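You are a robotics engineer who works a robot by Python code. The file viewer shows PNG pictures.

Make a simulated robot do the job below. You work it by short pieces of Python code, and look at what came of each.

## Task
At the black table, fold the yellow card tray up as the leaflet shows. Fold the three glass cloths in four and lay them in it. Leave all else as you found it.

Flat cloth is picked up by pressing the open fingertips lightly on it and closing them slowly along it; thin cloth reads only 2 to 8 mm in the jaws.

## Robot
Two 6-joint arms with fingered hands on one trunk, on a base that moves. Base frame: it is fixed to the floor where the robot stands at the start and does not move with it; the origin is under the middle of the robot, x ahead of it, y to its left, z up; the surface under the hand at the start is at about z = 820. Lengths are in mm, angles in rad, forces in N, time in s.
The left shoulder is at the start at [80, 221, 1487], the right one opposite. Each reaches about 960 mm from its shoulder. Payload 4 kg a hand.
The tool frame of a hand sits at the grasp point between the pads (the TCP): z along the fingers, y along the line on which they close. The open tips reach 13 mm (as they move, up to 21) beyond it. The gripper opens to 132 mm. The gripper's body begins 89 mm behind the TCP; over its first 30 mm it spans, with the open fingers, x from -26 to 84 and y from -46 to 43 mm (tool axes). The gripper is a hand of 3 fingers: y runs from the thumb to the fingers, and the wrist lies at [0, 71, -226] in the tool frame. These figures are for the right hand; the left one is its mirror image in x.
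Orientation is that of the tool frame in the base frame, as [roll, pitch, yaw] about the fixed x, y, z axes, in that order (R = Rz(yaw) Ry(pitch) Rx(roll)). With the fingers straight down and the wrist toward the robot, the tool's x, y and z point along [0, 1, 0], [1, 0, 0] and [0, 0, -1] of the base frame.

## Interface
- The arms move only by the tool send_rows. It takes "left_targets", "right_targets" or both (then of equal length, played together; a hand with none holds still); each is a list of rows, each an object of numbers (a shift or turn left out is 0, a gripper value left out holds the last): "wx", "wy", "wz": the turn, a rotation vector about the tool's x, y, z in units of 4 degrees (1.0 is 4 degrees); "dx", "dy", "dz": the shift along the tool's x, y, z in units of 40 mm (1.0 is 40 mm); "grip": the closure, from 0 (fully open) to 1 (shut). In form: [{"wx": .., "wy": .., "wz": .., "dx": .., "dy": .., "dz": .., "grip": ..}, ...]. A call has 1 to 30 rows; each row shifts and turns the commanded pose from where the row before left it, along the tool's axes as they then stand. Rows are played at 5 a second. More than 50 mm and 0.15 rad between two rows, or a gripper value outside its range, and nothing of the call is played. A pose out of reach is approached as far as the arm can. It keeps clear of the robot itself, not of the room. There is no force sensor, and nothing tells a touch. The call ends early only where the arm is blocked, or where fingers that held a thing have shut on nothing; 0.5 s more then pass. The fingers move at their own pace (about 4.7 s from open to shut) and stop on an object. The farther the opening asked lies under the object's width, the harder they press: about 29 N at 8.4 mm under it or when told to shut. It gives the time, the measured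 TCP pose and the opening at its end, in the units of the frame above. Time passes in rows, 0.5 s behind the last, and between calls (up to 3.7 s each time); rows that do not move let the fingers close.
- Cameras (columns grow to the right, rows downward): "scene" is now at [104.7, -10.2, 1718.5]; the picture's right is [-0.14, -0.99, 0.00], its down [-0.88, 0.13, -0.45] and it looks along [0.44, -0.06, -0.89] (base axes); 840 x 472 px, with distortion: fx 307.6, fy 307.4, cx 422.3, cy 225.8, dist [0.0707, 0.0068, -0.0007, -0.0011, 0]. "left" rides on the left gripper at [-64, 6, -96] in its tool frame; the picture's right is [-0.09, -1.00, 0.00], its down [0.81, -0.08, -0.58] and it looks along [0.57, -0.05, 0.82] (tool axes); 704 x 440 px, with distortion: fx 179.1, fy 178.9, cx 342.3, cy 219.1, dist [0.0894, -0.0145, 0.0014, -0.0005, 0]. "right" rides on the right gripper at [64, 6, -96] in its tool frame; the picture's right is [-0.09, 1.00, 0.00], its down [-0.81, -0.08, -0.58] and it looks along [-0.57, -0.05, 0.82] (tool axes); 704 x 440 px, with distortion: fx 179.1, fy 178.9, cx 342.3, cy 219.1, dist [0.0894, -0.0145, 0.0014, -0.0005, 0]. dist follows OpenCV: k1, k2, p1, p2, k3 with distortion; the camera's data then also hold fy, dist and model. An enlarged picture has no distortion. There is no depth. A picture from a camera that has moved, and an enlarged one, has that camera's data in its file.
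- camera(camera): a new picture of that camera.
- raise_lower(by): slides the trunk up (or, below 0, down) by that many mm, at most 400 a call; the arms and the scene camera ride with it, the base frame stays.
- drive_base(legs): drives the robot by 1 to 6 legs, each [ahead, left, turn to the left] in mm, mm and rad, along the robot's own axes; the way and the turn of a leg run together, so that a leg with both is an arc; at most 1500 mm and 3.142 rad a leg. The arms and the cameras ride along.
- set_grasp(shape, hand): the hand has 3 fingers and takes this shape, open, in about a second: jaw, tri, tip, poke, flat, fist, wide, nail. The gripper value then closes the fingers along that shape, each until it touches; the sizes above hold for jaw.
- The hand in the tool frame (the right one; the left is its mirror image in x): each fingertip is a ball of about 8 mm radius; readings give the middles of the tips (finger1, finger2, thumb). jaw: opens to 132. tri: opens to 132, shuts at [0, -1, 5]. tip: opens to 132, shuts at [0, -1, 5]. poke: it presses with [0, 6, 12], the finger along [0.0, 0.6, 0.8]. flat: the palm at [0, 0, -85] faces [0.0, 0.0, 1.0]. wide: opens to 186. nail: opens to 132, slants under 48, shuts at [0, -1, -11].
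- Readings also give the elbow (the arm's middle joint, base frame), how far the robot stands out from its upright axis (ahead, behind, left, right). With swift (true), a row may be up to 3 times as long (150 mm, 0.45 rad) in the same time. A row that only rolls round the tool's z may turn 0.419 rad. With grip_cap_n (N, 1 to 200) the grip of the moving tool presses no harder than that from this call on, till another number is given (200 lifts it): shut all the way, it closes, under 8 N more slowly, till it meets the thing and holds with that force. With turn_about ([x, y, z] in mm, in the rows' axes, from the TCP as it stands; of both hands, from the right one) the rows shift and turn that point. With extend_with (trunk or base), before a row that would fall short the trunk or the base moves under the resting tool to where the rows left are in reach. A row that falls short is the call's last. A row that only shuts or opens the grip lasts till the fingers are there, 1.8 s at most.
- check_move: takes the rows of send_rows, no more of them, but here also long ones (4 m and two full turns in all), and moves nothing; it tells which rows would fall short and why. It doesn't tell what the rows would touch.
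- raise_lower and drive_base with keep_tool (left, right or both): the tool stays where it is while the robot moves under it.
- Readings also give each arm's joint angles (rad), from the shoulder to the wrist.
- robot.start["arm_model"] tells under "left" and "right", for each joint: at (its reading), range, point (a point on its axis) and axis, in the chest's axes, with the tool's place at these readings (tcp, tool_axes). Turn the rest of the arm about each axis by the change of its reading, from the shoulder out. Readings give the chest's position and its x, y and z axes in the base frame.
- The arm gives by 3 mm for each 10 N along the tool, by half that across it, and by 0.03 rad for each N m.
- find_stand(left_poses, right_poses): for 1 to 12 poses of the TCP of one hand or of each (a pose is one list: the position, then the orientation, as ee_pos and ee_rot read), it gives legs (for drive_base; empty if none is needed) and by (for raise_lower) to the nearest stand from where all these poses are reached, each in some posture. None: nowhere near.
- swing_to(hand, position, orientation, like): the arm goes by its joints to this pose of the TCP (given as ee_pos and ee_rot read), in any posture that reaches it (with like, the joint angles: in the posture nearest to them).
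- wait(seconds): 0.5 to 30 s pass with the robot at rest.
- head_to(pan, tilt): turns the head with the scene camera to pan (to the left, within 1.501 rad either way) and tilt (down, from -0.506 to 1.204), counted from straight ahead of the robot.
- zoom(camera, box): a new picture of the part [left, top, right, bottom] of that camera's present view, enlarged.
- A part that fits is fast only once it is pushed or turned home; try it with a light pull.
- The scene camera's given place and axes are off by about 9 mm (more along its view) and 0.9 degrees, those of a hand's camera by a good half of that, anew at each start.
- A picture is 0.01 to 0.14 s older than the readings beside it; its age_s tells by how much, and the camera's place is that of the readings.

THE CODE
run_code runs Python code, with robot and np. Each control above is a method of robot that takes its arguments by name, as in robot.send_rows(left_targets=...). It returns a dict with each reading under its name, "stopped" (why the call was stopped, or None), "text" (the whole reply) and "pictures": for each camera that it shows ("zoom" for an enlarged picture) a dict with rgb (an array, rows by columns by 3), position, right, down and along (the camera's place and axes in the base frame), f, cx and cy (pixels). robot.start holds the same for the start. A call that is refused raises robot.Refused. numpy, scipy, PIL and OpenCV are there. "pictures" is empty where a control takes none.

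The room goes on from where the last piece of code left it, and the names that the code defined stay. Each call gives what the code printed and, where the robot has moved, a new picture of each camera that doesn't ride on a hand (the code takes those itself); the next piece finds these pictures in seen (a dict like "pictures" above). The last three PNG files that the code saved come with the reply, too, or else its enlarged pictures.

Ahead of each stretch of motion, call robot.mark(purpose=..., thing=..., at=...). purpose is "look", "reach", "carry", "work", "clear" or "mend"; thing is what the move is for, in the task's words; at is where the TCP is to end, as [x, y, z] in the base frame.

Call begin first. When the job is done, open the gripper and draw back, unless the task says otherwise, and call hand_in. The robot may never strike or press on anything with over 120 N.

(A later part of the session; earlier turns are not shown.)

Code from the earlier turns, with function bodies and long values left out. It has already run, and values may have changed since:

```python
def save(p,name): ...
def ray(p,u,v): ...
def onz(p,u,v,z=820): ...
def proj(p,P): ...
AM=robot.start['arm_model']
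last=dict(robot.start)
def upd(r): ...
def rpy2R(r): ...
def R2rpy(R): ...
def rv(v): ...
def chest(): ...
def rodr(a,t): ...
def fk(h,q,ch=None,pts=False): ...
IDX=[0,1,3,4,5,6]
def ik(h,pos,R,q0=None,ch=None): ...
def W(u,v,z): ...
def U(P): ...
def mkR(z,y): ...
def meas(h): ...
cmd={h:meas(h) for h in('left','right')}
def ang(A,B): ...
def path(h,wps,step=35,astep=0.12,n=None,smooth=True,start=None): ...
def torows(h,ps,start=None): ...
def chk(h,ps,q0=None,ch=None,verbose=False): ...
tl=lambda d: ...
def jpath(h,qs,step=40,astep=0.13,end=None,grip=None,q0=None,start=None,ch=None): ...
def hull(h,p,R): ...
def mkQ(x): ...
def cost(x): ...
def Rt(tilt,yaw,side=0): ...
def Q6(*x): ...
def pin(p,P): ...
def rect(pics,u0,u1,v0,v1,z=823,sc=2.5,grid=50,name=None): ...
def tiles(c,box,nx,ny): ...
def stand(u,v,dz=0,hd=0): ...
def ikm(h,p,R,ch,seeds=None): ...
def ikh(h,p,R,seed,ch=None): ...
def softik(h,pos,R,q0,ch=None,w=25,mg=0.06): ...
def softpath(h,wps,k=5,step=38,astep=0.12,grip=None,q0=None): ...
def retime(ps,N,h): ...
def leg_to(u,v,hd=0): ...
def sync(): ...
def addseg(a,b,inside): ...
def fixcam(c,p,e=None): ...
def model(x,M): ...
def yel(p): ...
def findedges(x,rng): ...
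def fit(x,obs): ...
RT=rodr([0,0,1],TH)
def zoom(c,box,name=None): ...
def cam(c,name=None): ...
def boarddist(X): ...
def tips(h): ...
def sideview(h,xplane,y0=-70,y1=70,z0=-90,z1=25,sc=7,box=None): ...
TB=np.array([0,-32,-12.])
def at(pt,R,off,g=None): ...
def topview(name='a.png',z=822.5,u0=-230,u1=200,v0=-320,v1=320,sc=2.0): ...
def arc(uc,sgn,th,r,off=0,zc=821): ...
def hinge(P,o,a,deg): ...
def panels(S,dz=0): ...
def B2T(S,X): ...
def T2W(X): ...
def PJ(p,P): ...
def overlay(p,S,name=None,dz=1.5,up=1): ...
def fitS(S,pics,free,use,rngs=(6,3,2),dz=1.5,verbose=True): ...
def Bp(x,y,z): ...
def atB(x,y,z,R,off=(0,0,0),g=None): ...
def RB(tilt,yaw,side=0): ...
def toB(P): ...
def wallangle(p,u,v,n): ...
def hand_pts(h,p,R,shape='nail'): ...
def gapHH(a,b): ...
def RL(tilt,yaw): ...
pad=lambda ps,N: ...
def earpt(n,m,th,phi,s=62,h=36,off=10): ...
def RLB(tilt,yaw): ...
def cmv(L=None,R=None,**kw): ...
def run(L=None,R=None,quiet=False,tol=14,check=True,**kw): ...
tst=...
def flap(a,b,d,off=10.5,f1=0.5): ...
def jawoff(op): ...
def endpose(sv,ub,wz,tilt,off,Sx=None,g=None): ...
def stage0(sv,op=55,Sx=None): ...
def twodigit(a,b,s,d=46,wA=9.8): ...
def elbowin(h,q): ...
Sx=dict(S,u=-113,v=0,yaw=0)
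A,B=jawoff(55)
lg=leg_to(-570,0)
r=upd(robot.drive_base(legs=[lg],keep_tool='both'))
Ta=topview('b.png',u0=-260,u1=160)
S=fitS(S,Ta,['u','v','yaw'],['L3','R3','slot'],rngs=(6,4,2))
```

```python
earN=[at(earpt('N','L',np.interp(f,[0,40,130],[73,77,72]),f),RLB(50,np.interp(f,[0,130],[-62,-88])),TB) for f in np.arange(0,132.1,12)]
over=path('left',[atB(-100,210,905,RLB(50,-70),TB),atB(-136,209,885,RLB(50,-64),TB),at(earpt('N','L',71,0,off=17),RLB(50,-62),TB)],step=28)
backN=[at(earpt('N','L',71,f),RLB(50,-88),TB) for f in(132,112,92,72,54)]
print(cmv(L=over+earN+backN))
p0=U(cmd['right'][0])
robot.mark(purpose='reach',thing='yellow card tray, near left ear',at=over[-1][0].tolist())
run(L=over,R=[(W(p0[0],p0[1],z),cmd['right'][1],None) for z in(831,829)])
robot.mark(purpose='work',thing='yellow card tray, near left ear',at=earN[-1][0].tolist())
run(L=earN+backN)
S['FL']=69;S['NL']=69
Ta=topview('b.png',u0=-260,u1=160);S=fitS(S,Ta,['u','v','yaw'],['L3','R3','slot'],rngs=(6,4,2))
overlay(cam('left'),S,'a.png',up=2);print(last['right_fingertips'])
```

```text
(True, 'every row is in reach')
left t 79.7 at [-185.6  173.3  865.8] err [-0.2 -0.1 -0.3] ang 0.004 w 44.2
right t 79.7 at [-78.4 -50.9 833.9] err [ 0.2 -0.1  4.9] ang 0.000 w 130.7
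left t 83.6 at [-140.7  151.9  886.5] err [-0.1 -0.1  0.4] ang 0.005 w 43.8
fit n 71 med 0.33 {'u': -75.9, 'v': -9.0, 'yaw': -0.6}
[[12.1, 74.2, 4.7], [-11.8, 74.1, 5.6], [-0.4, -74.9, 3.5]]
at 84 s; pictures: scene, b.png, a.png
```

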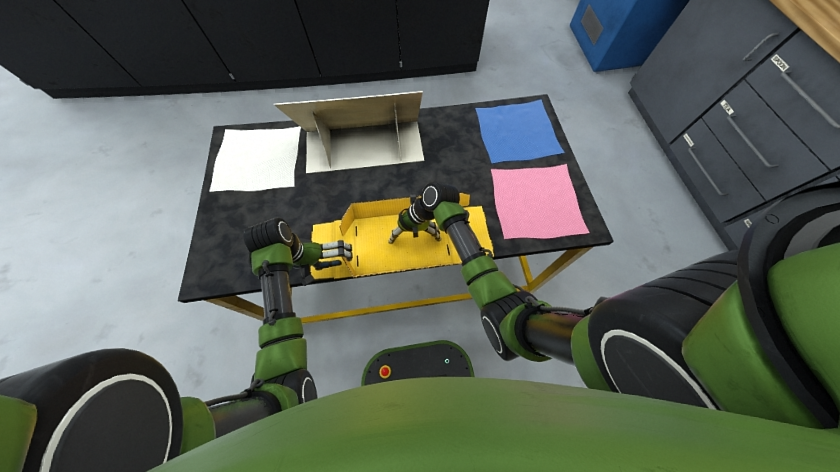

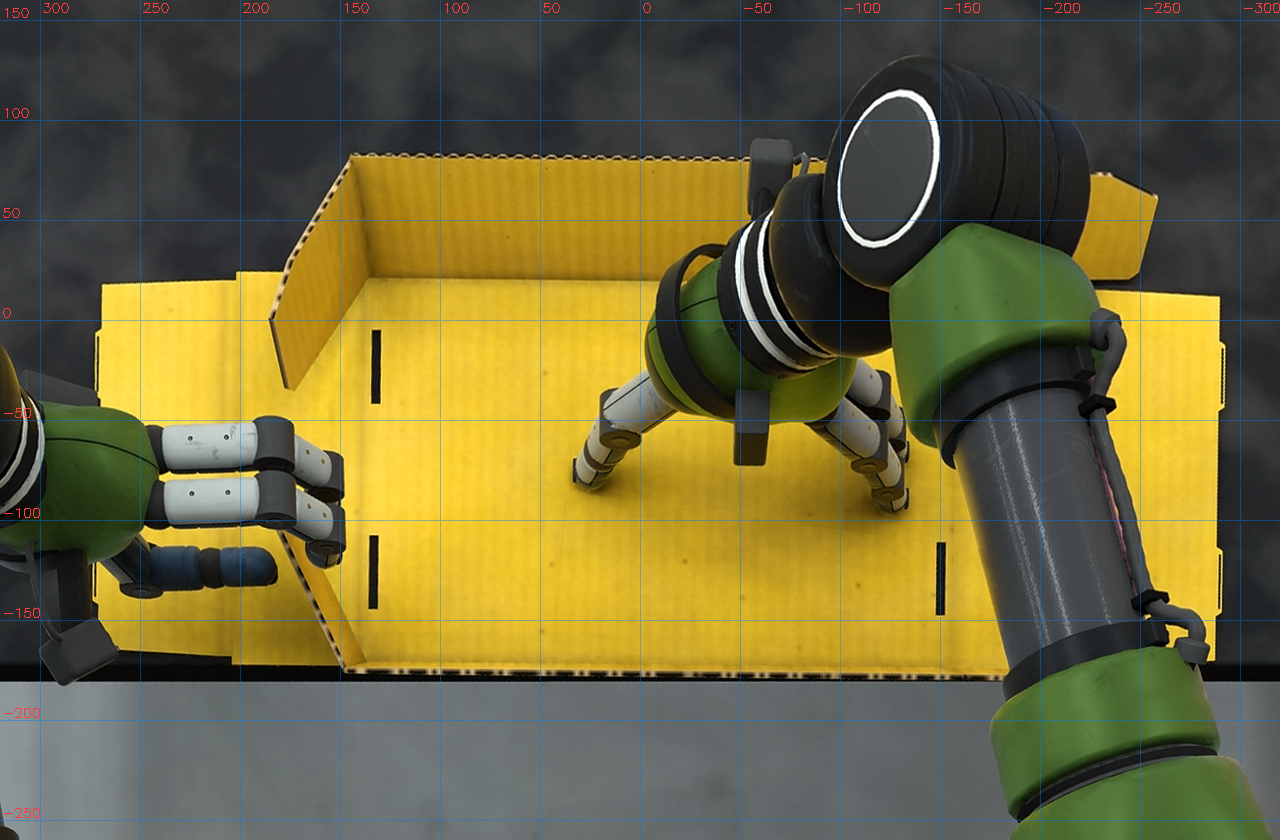

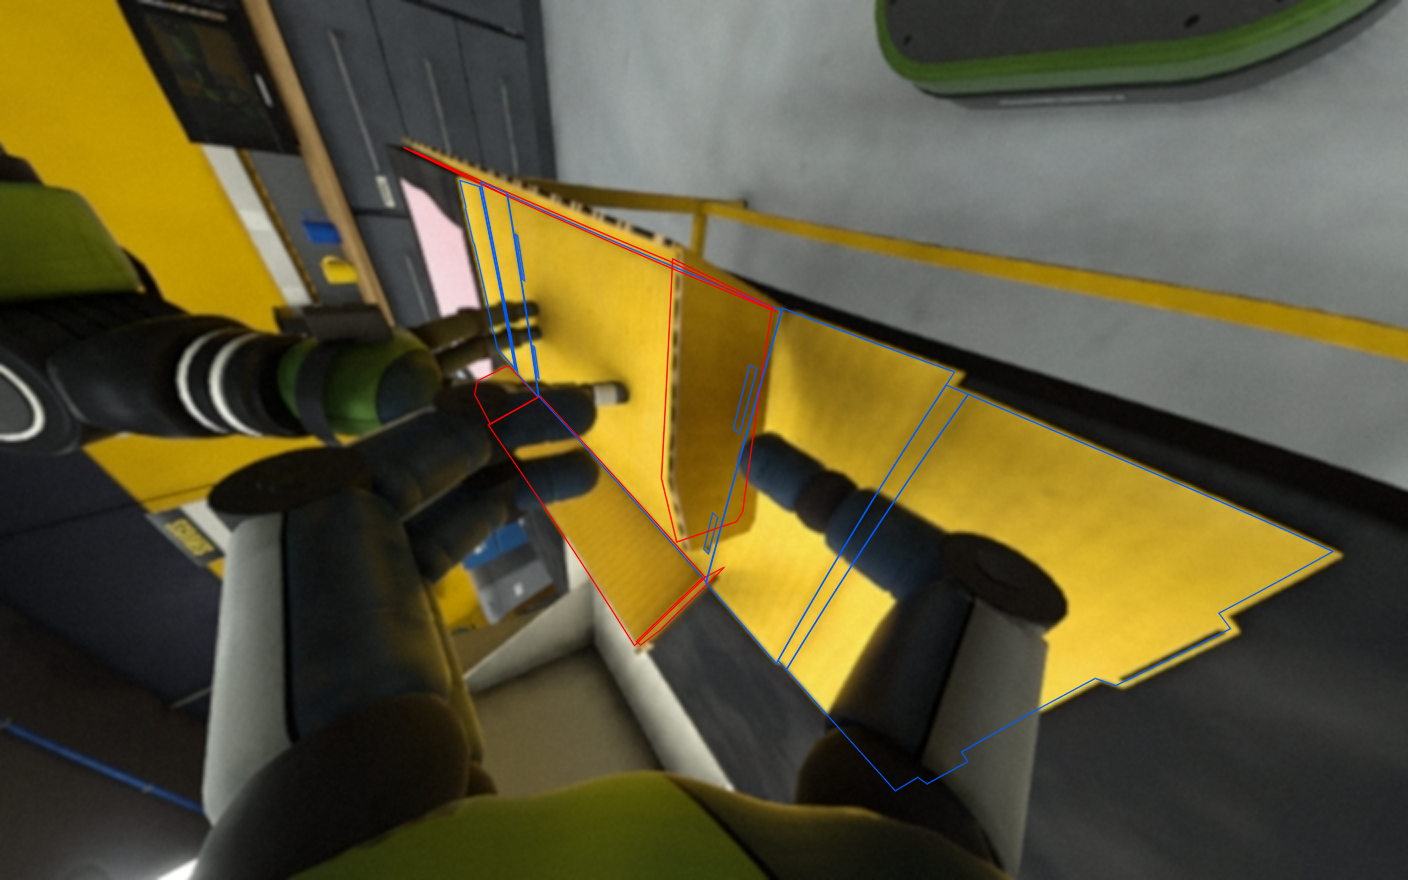

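```python
def carry(h,Sn,z=None):
    """pose of the holding hand that puts the blank at Sn"""
    p,R=cmd[h];pm=meas(h)[0];b=toB(U(pm))[0];Rz=rodr([0,0,1],np.radians(Sn['yaw']))
    P=Rz@np.array([b[0],b[1],0])+np.array([Sn['u'],Sn['v'],z or U(p)[2]])
    return (W(*P),rodr([0,0,1],np.radians(Sn['yaw']-S['yaw']))@R)
Sn=dict(S,u=-89.,v=-5.,yaw=5.7)
psL=path('left',[(W(-175,235,900),RL(52,-86)),(W(-222,305,880),RL(55,-84.3))],step=36)
psR=path('right',[carry('right',Sn)],n=len(psL))
robot.mark(purpose='reach',thing='yellow card tray, left end wall',at=psL[-1][0].tolist())
run(L=psL,R=psR)
upd(robot.set_grasp(shape='jaw',hand='left'))
S.update(Sn)
Ta=topview('b.png',u0=-260,u1=160);S=fitS(S,Ta,['u','v','yaw'],['L3','R3','slot'],rngs=(6,4,2))
overlay(cam('left'),S,'a.png',up=2);print(tips('left'))
print(B2T(S,[-76,269,0]),B2T(S,[-90.8,279,0]))
```

```text
left t 85.3 at [-222.1  305.1  879.7] err [-0.1  0.1 -0.3] ang 0.004 w 43.8
right t 85.3 at [-83.6 -47.3 834.4] err [ 3.2 -0.8  5.4] ang 0.022 w 131.8
fit n 82 med 0.32 {'u': -82.1, 'v': -5.6, 'yaw': 2.5}
[[-229.   256.3  936.9]
 [-205.7  260.1  936.5]
 [-225.9  341.3  817.5]]
[[-169.8  259.8  820.8]] [[-185.   269.1  820.8]]
at 86 s; pictures: scene, b.png, a.png
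```

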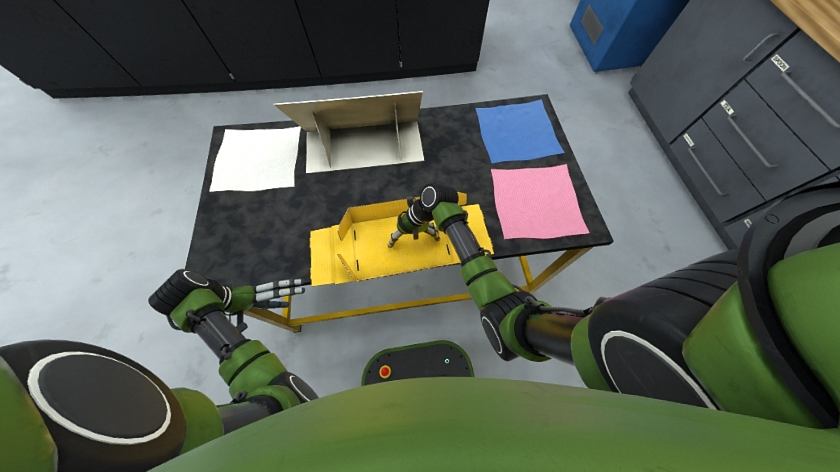

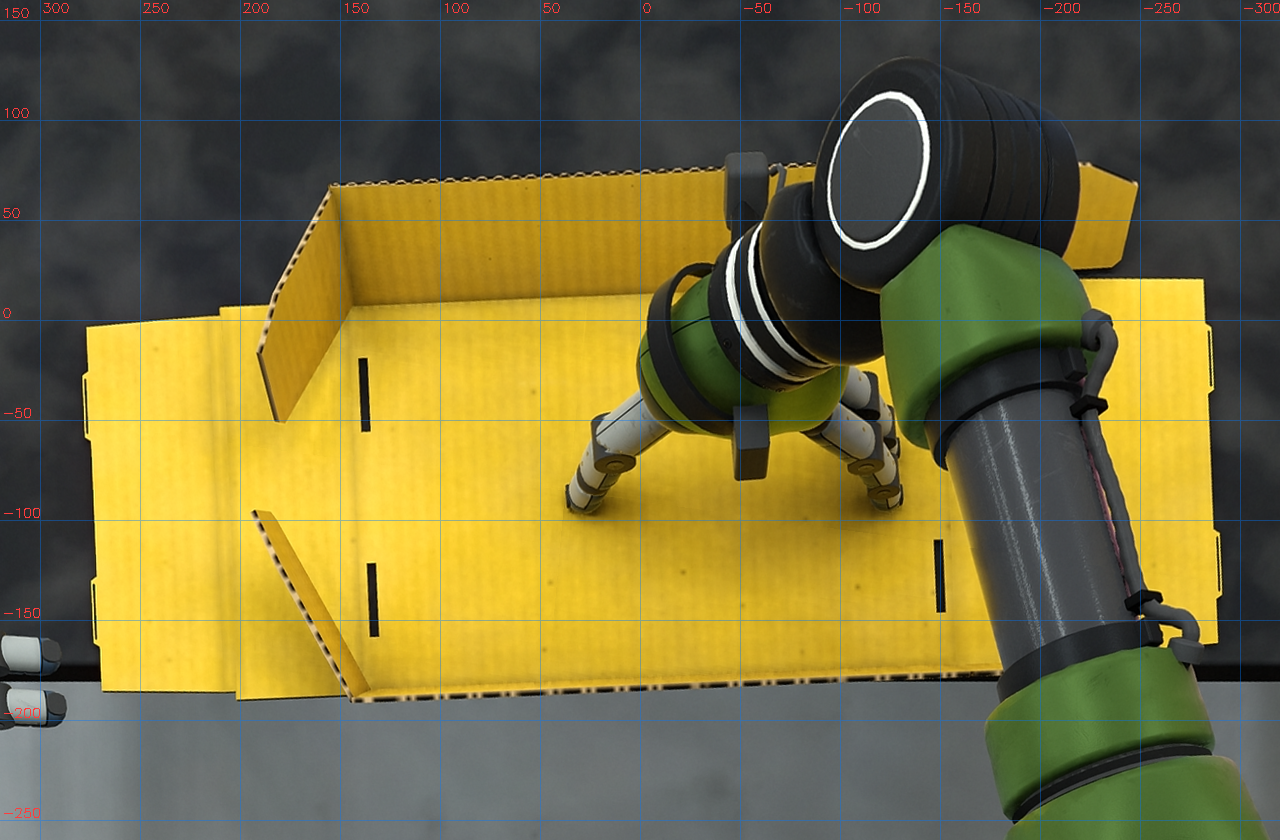

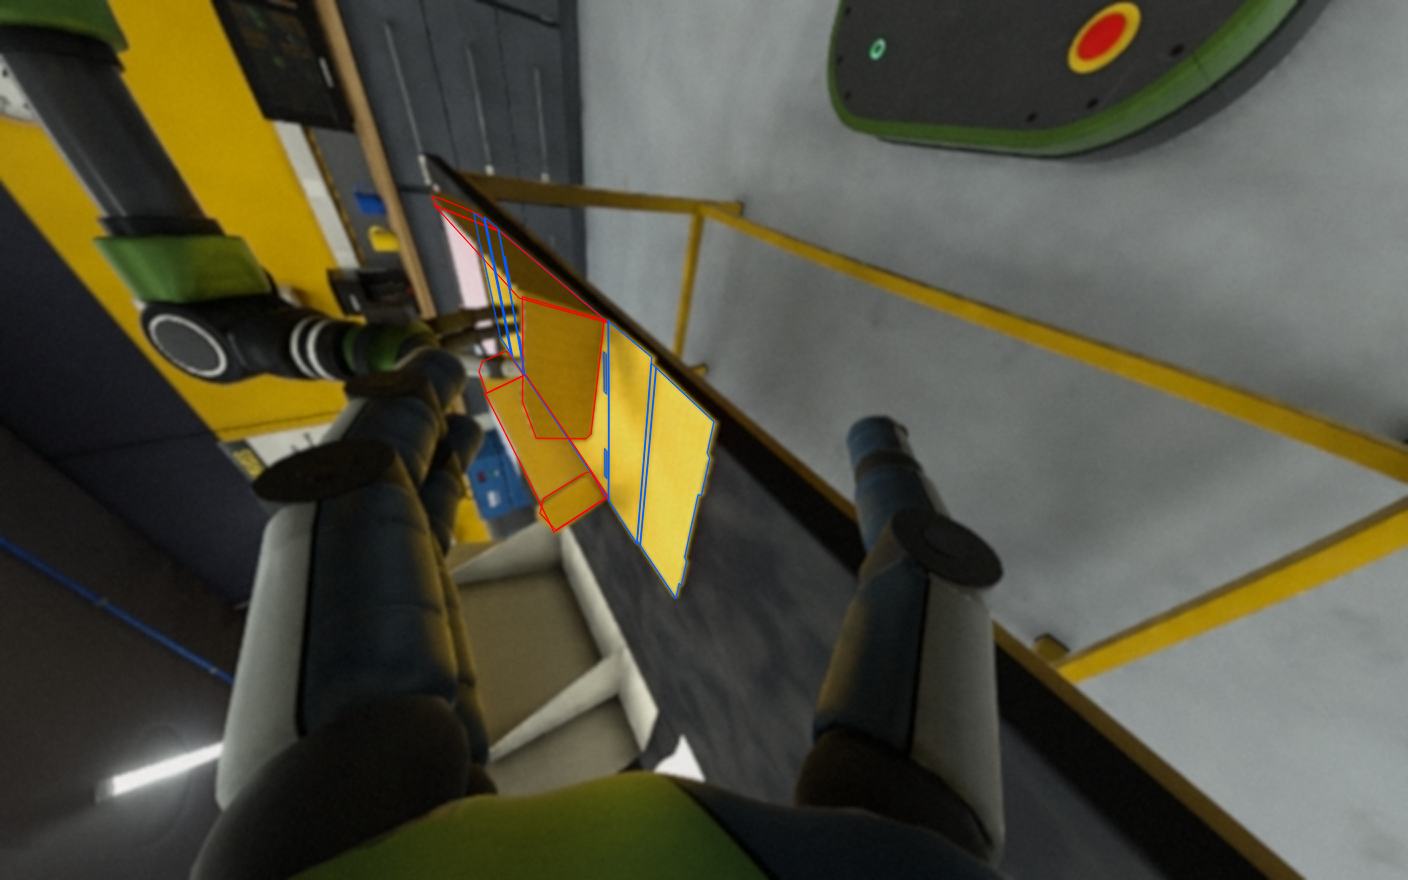

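```python
Sn=dict(S,u=S['u']-21)
A,B=jawoff(55);G55=1-55/132
p0=U(cmd['right'][0])
psR=path('right',[(W(p0[0]-21,p0[1],830),cmd['right'][1])],n=5)
psR+=[(W(p0[0]-18.5,p0[1],828),rodr([0,0,1],-0.02)@cmd['right'][1],None)]
psL=path('left',[endpose(1,-78,(156,-12),55,A,Sn,G55)],n=14)
run(L=psL,R=psR)
S.update(Sn)
Ta=topview('b.png',u0=-260,u1=160);S=fitS(S,Ta,['u','v','yaw'],['L3','R3','slot'],rngs=(8,4,2))
overlay(cam('left'),S,'a.png',up=2);print(tips('left'),last['left_fingertips'])
print(B2T(S,[-76,269,0]),B2T(S,[-90.8,279,0]))
```

```text
left t 89.6 at [-193.7  277.4  840.6] err [-0.1 -0.2 -0.4] ang 0.006 w 54.8
right t 89.6 at [-103.   -45.7  833.7] err [2.3 0.8 5.7] ang 0.010 w 130.2
fit n 81 med 0.30 {'u': -101.8, 'v': -4.1, 'yaw': 3.7}
[[-205.5  252.4  866.4]
 [-180.3  253.4  867.2]
 [-194.5  295.1  808.8]] [[-13.1, 35.1, 5.2], [12.1, 35.9, 4.8], [0.2, -36.2, 3.7]]
[[-194.9  259.5  820.8]] [[-210.3  268.5  820.8]]
at 90 s; pictures: scene, b.png, a.png
```

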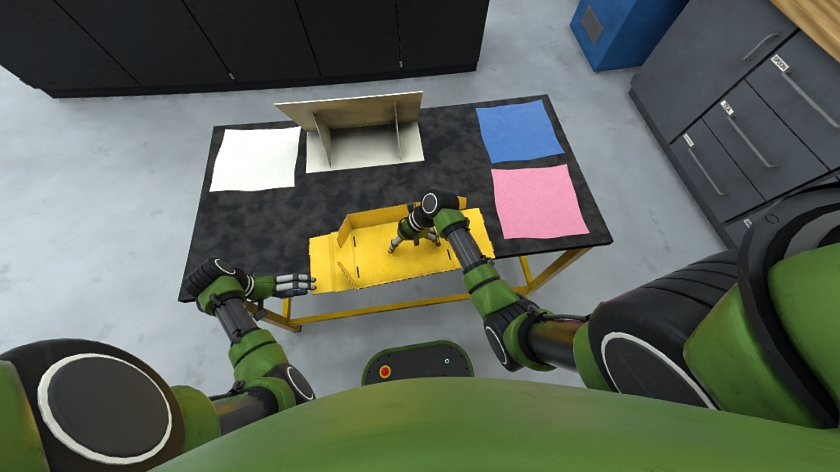

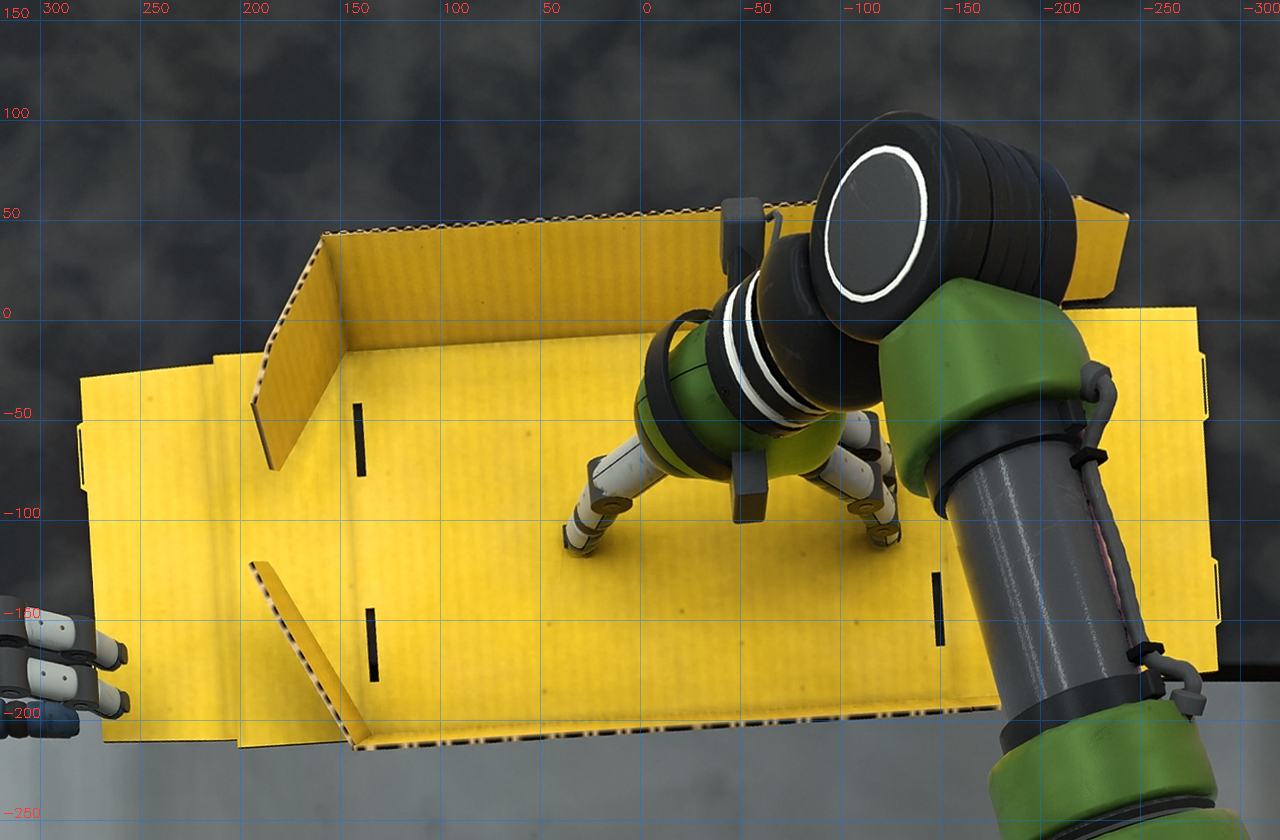

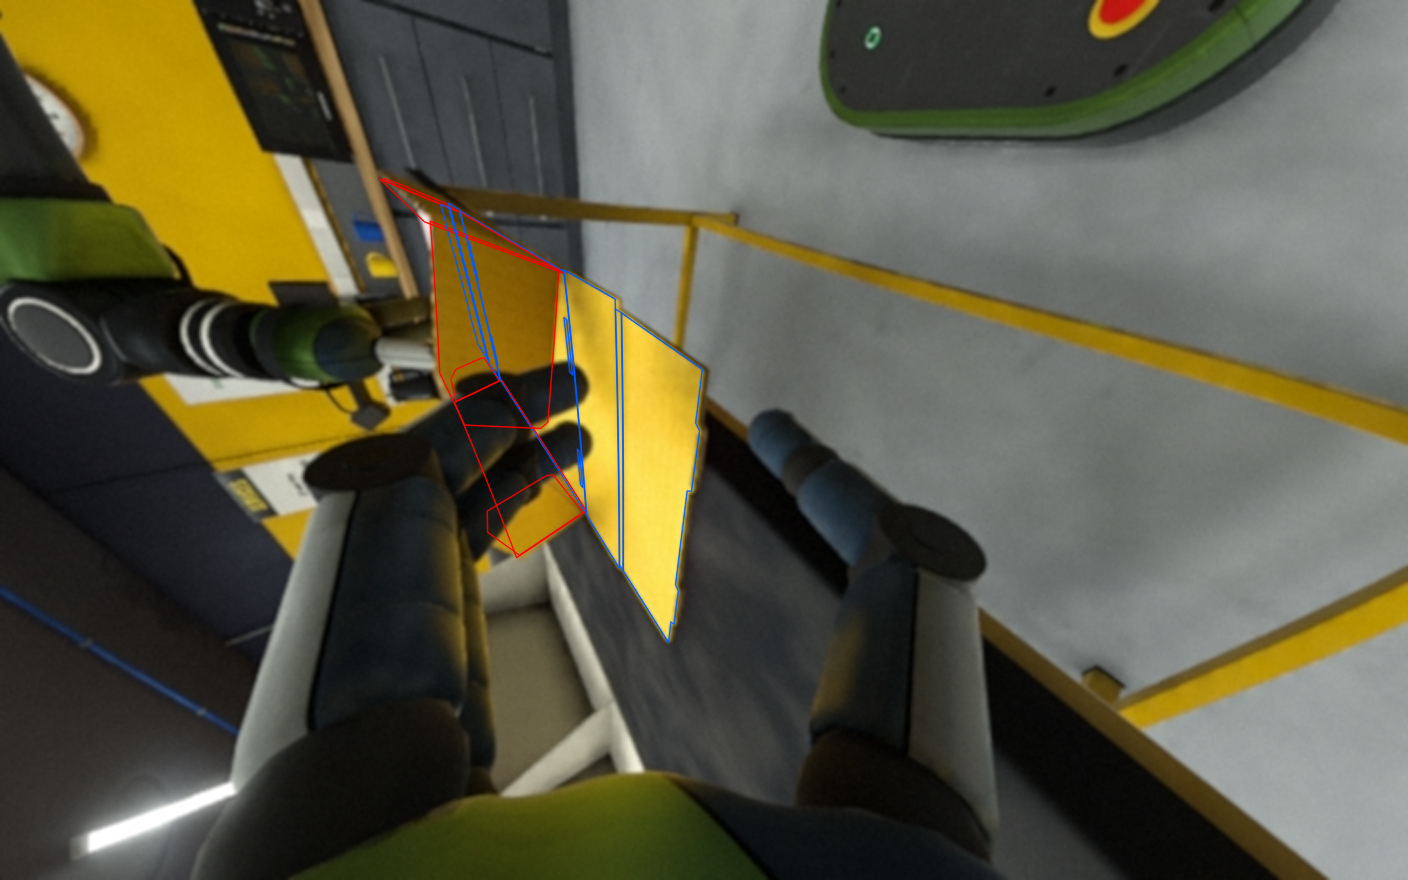

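```python
ps=[endpose(1,-75,(w,-12),55,A) for w in(138,120)]
for a,b in[(4,0),(11,0),(20,0),(30,0),(41,0),(52,0),(63,0),(74,0),(84,0),(84,0)]:
    ps.append(endpose(1,np.interp(a,[0,84],[-75,-70]),flap(a,b,np.interp(a,[0,60],[50,47])),55,A))
chk('left',ps)
robot.mark(purpose='work',thing='yellow card tray, left end wall',at=ps[-1][0].tolist())
run(L=ps)
S.update(L1=83,FL=85,NL=85)
Ta=topview('b.png',u0=-260,u1=160);S=fitS(S,Ta,['u','v','yaw'],['R3','slot'],rngs=(5,3,2))
overlay(cam('left'),S,'a.png',up=2);overlay(cam('right'),S,'c.png',up=2);
```

```text
left rows 12 ik err 0.0 margin 0.17 max dq 0.07 end q [0.21, -0.18, 1.99, 0.27, -1.84, -1.66]
left t 92.5 at [-181.3  145.   967.7] err [ 0.2  0.3 -0.1] ang 0.006 w 54.3
fit n 54 med 0.35 {'u': -101.8, 'v': -4.4, 'yaw': 3.6}
at 93 s; pictures: scene, b.png, a.png, c.png
```

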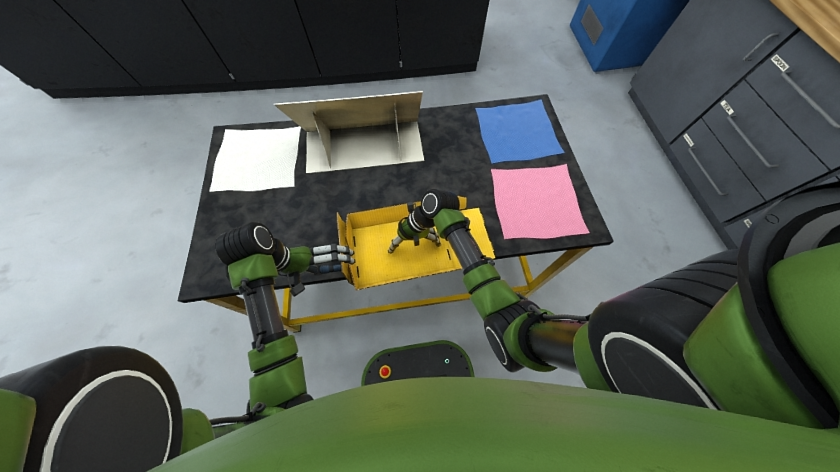

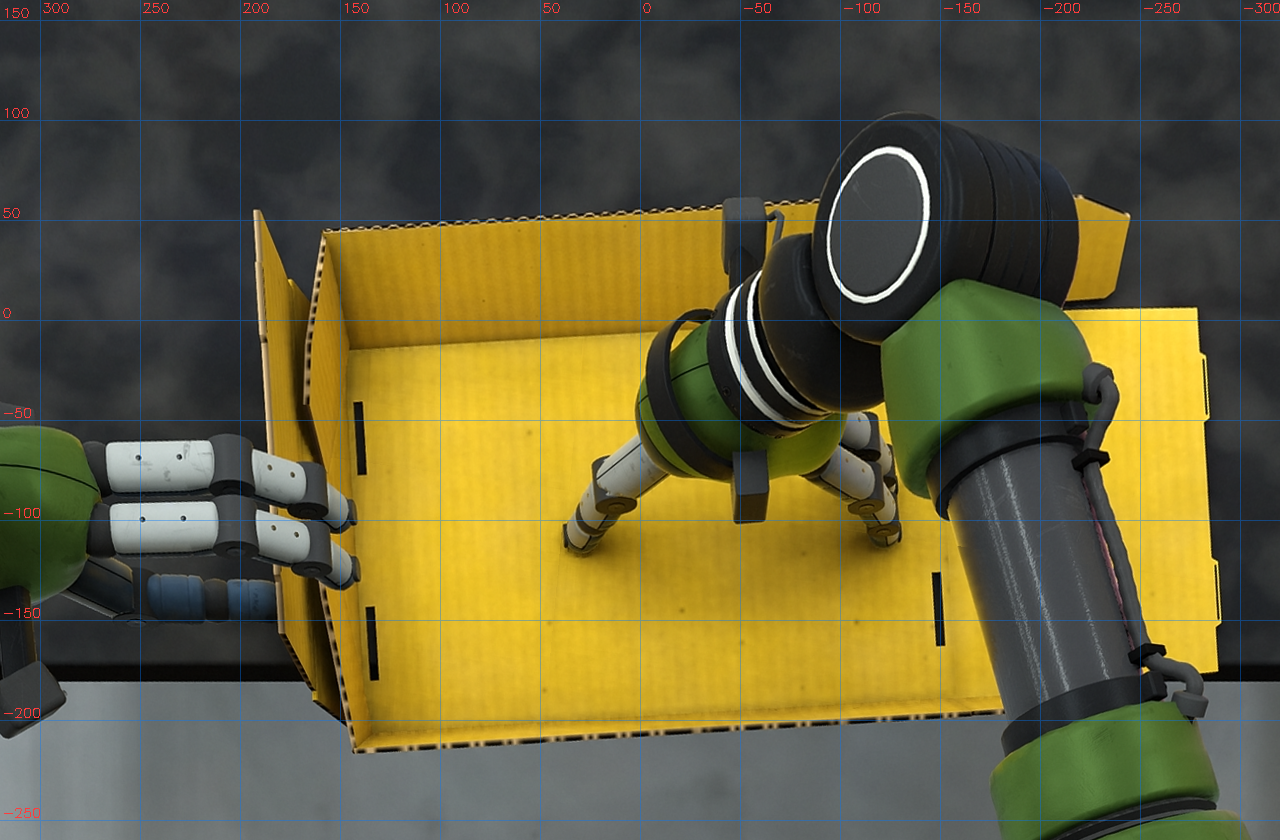

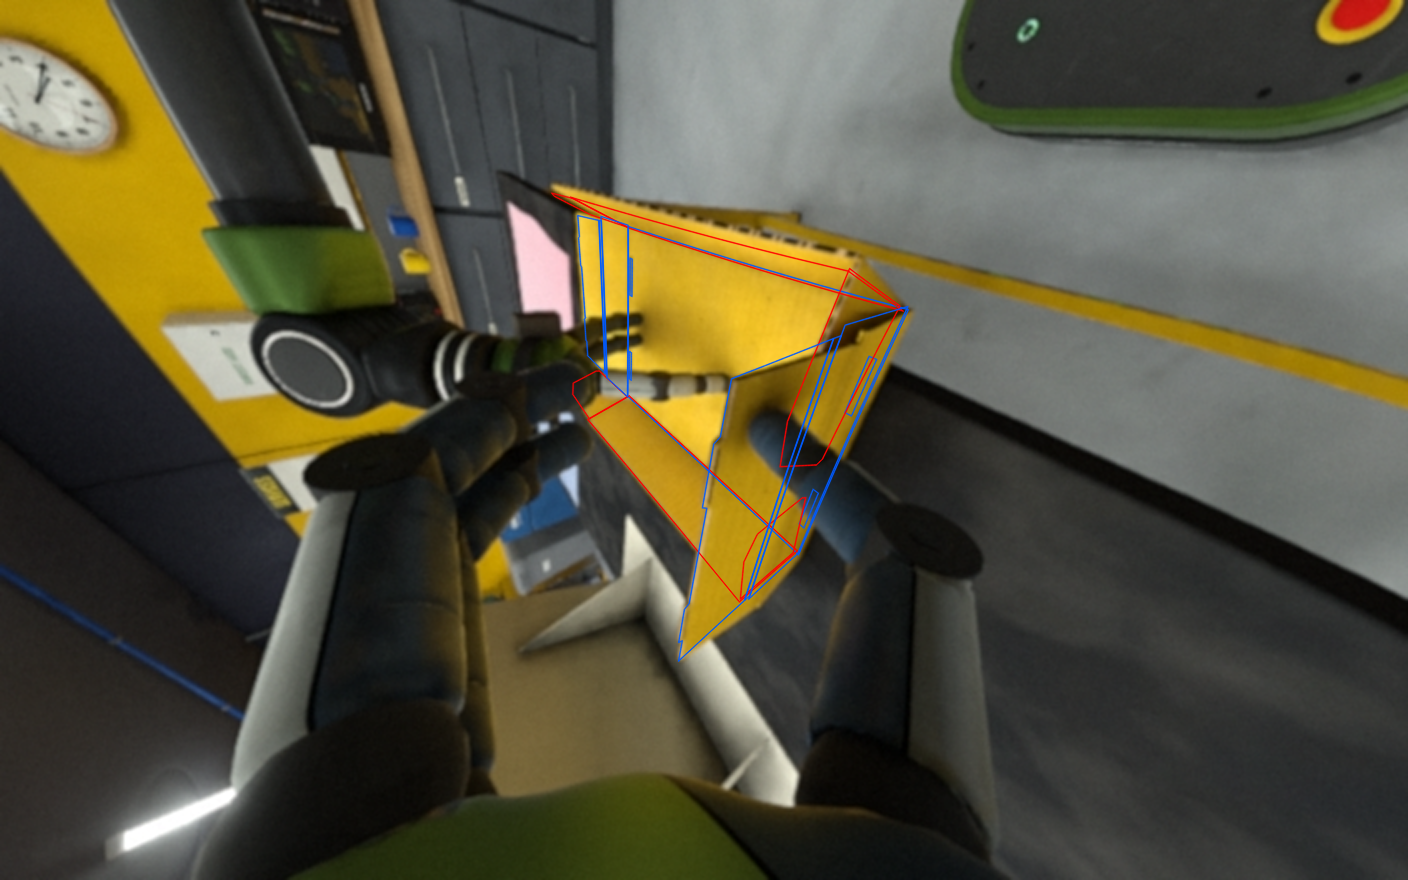

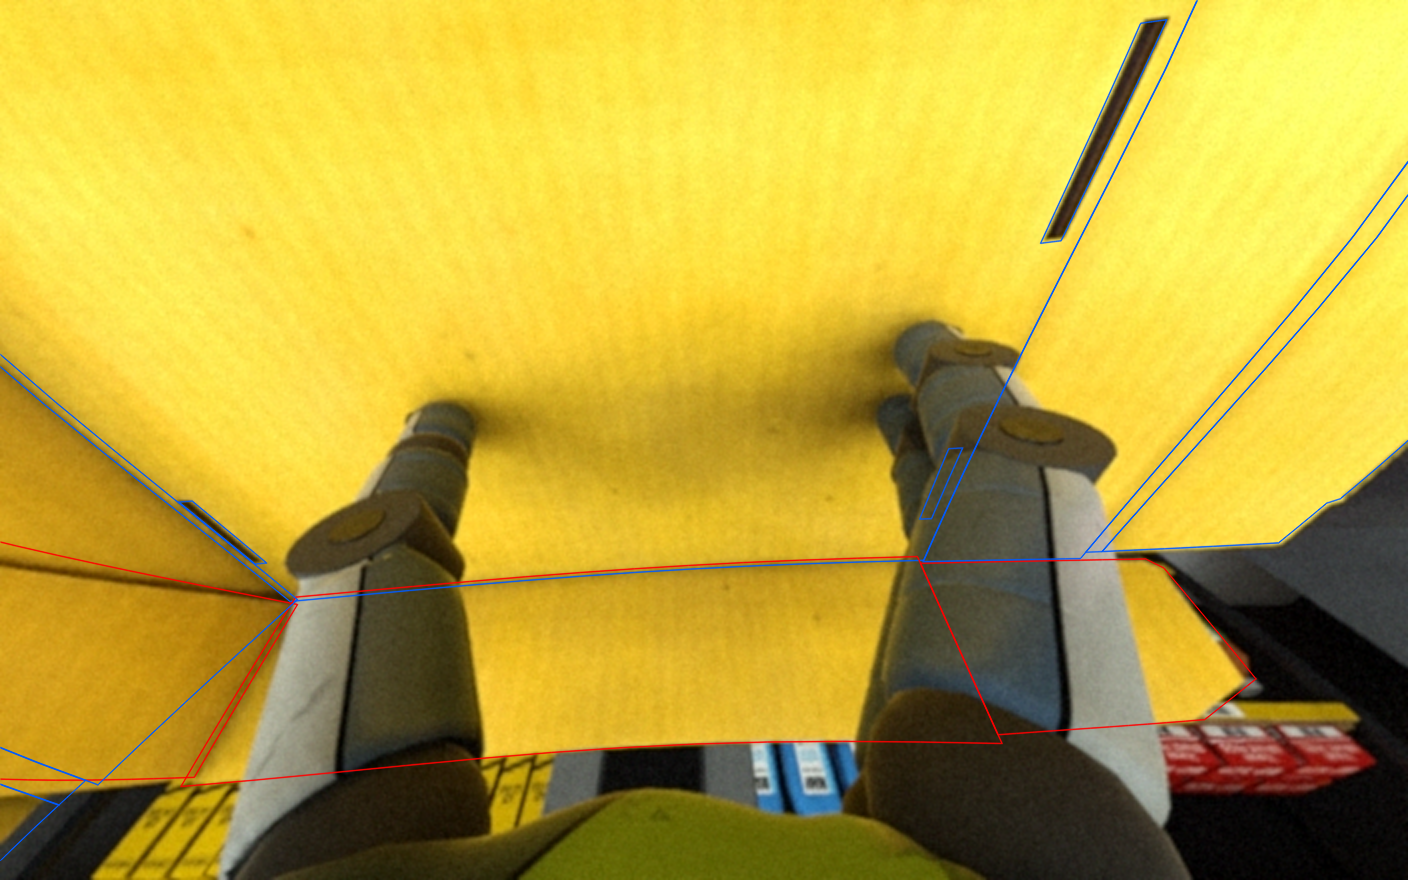

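```python
ps=[endpose(1,-70,flap(a,b,47),55,A) for a,b in[(88,8),(89,20),(90,32),(90,44),(90,44)]]
run(L=ps)
S.update(L1=86,L2=26,L3=26,FL=88,NL=88,N=70)
Ta=topview('b.png',u0=-260,u1=160)
overlay(cam('left'),S,'a.png',up=2);overlay(zoom('scene',[310,195,400,300]),S,'c.png',up=2);
```

```text
left t 93.9 at [-178.6   95.8  963.8] err [-0.4  1.3  0.6] ang 0.008 w 53.9
at 94 s; pictures: scene, b.png, a.png, c.png
```

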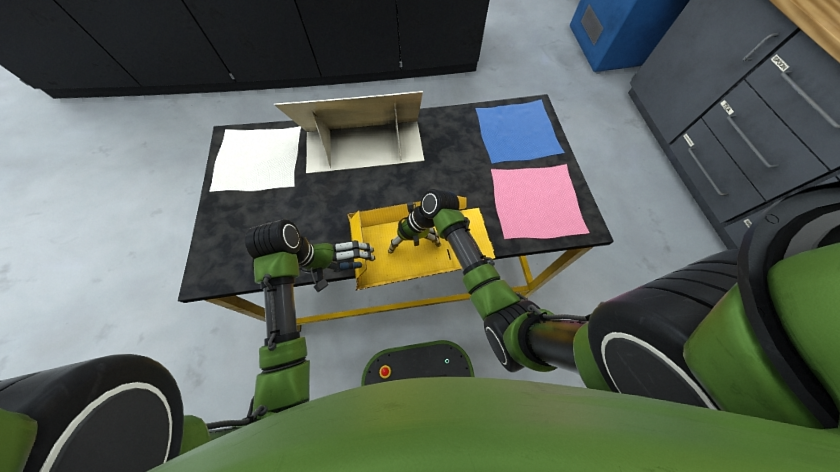

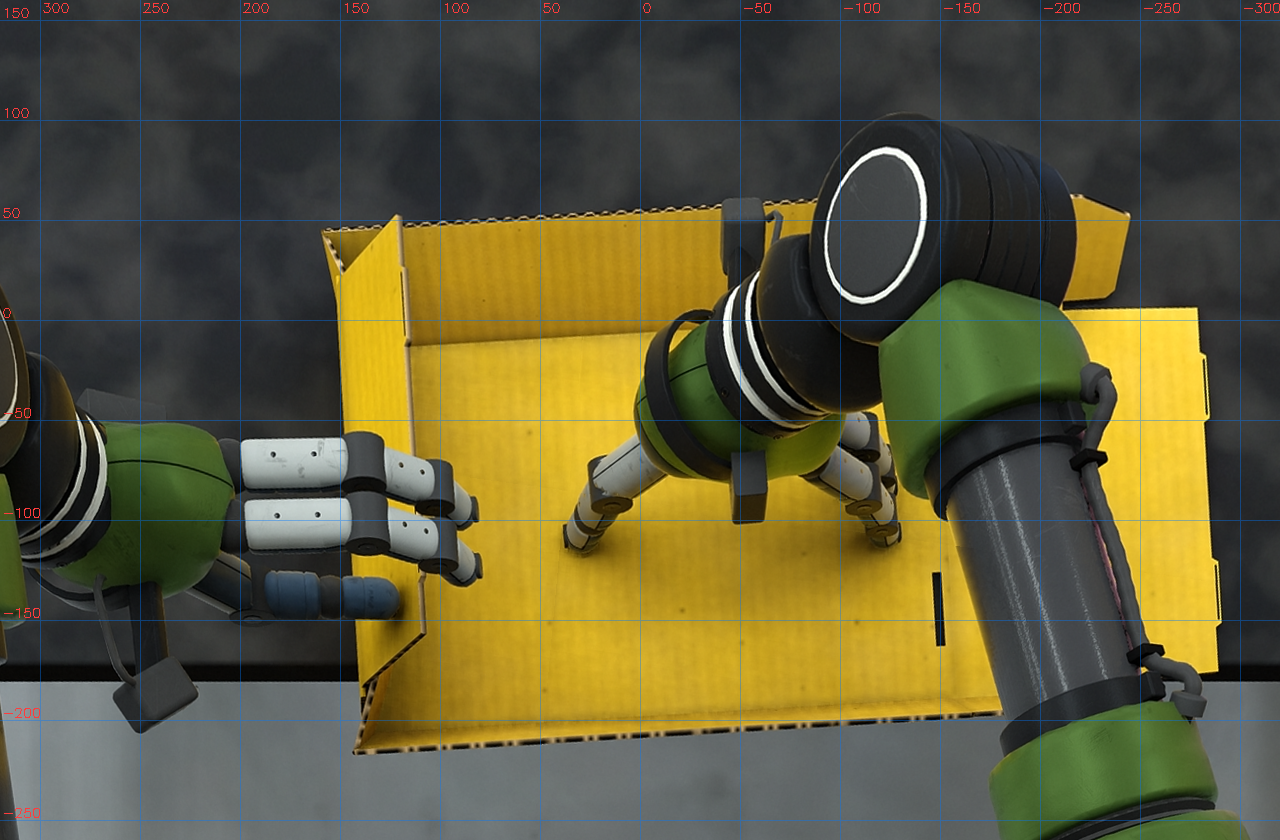

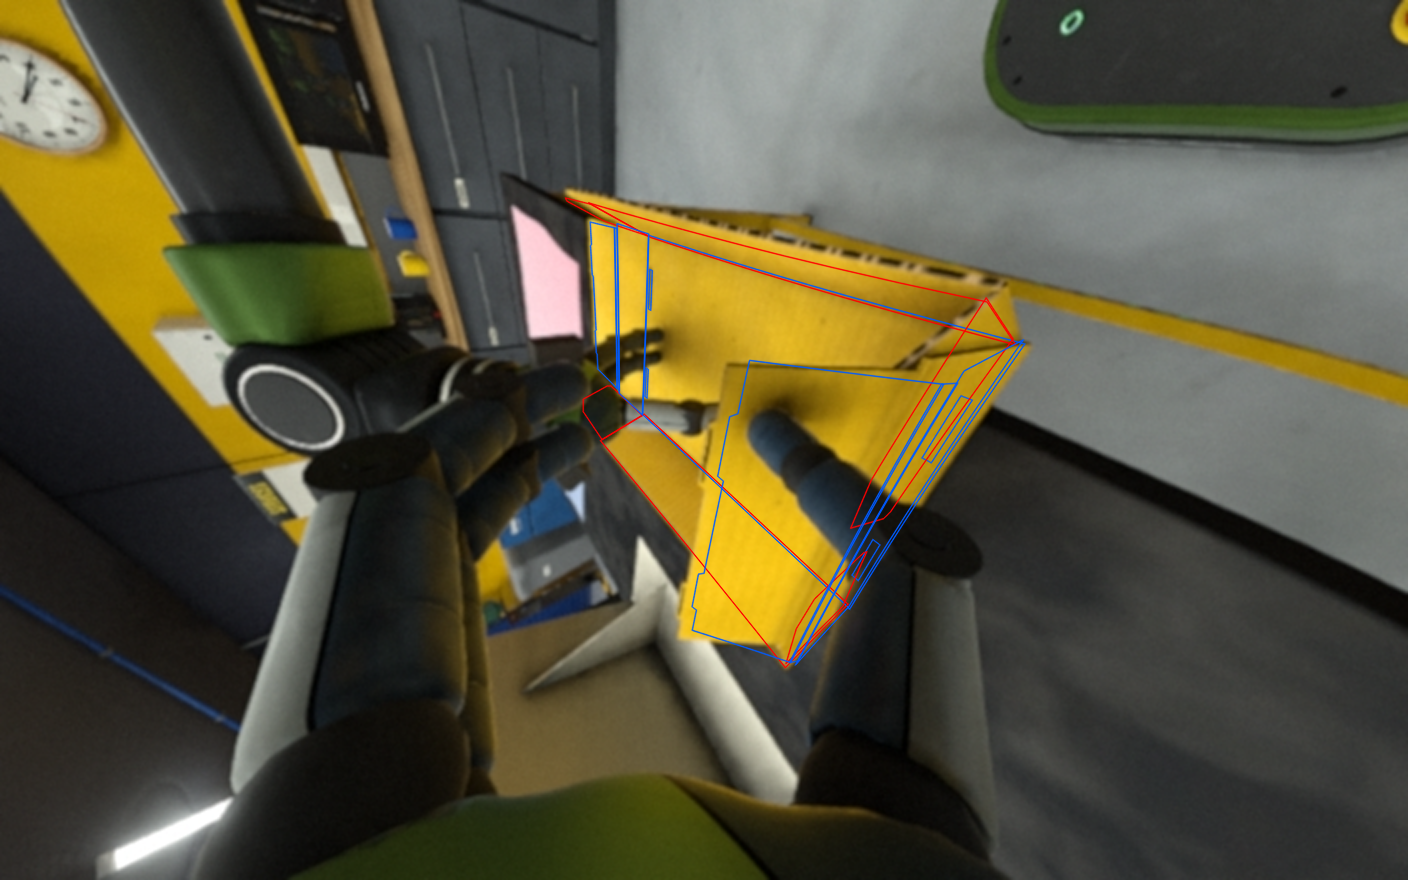

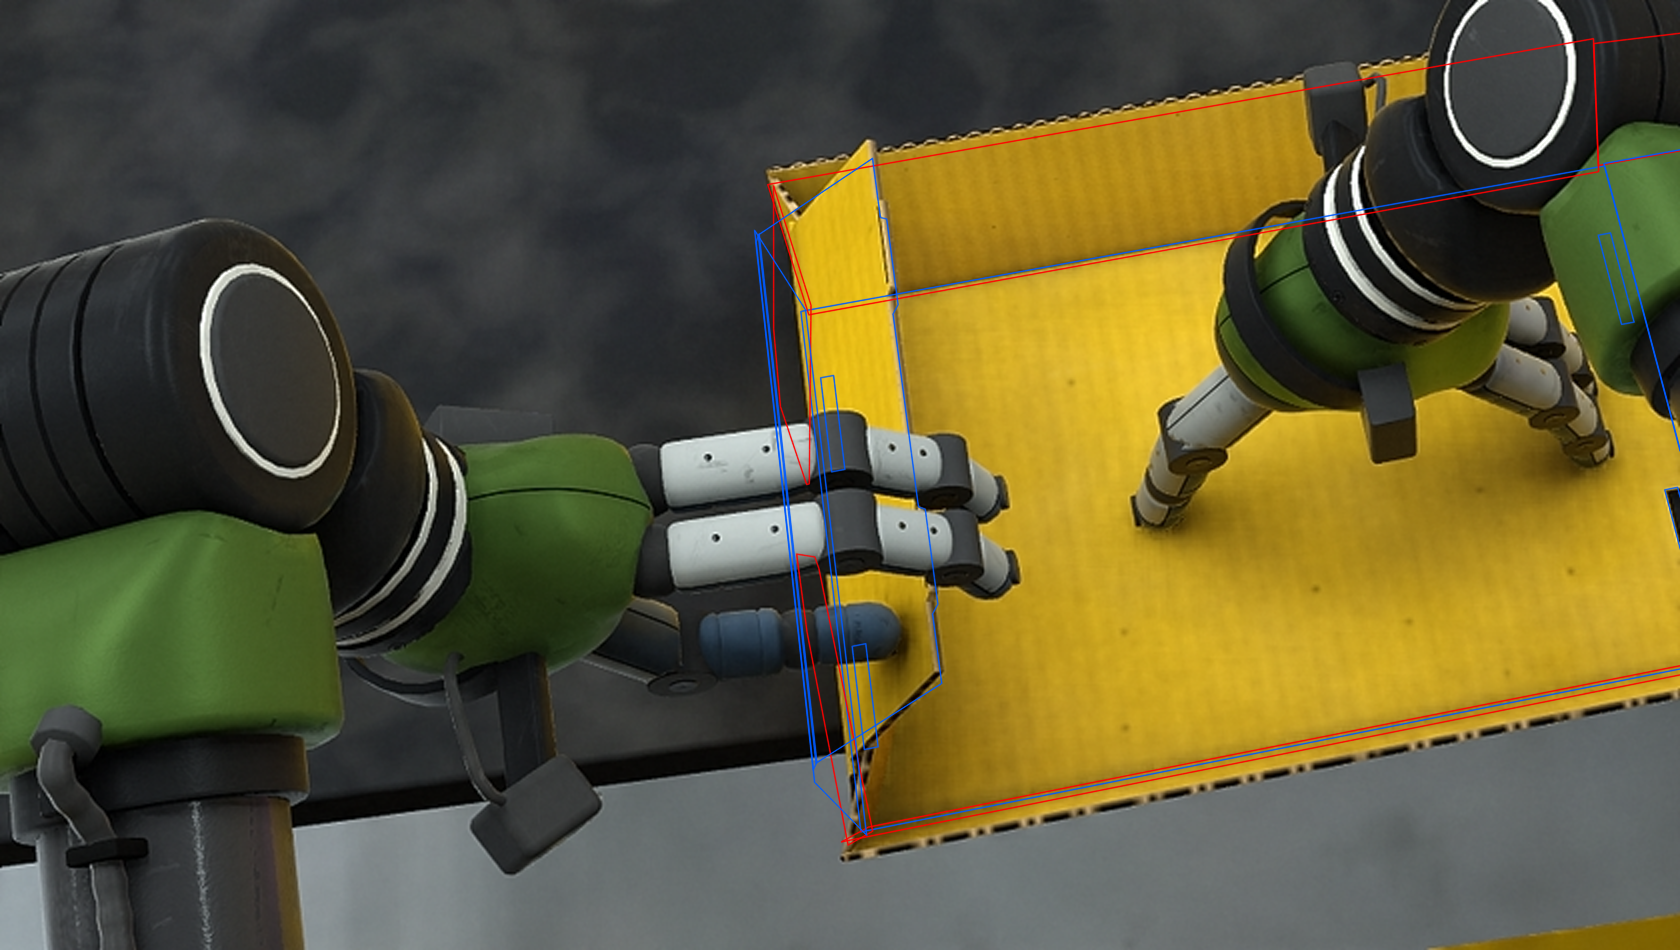

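```python
def switch(sv,h,A,B,Sx=None):
    ps=[endpose(sv,-70,flap(a,b,47,off=o),55,A,Sx) for a,b,o in[(88,24,10.5),(76,20,10.5),(63,17,11),(50,15,13)]]
    ps+=path(h,[endpose(sv,-35,(90,137),65,B,Sx),endpose(sv,-3,(92,104),72,B,Sx),endpose(sv,0,flap(50,16,50,off=19),72,B,Sx)],start=ps[-1][:2],step=24)
    return ps
ps=switch(1,'left',A,B)
chk('left',ps);print([int((hand_pts('left',*a[:2],'jaw')[0][:,2]).min()) for a in ps])
robot.mark(purpose='reach',thing='yellow card tray, left inner wall',at=ps[-1][0].tolist())
run(L=ps);print(toB(tips('left')))
S.update(L1=50,L2=8,L3=8,FL=69,NL=69,N=70)
Ta=topview('b.png',u0=-260,u1=160);S=fitS(S,Ta,['u','v','yaw'],['R3','slot'],rngs=(5,3,2))
overlay(cam('left'),S,'a.png',up=2);overlay(zoom('scene',[290,195,400,300]),S,'c.png',up=2);
```

```text
left rows 10 ik err 0.0 margin 0.17 max dq 0.16 end q [0.52, 0.15, 1.21, 0.49, -1.63, -2.07]
[906, 904, 895, 880, 875, 867, 858, 843, 824, 807]
left t 96.5 at [-117.8  240.9  880.4] err [-0.5  0.5 -0.1] ang 0.003 w 54.8
[[-13.1 230.2 913.1]
 [ 11.4 230.2 913.8]
 [ -0.4 253.5 844.8]]
fit n 55 med 0.34 {'u': -101.8, 'v': -4.4, 'yaw': 3.6}
at 97 s; pictures: scene, b.png, a.png, c.png
```

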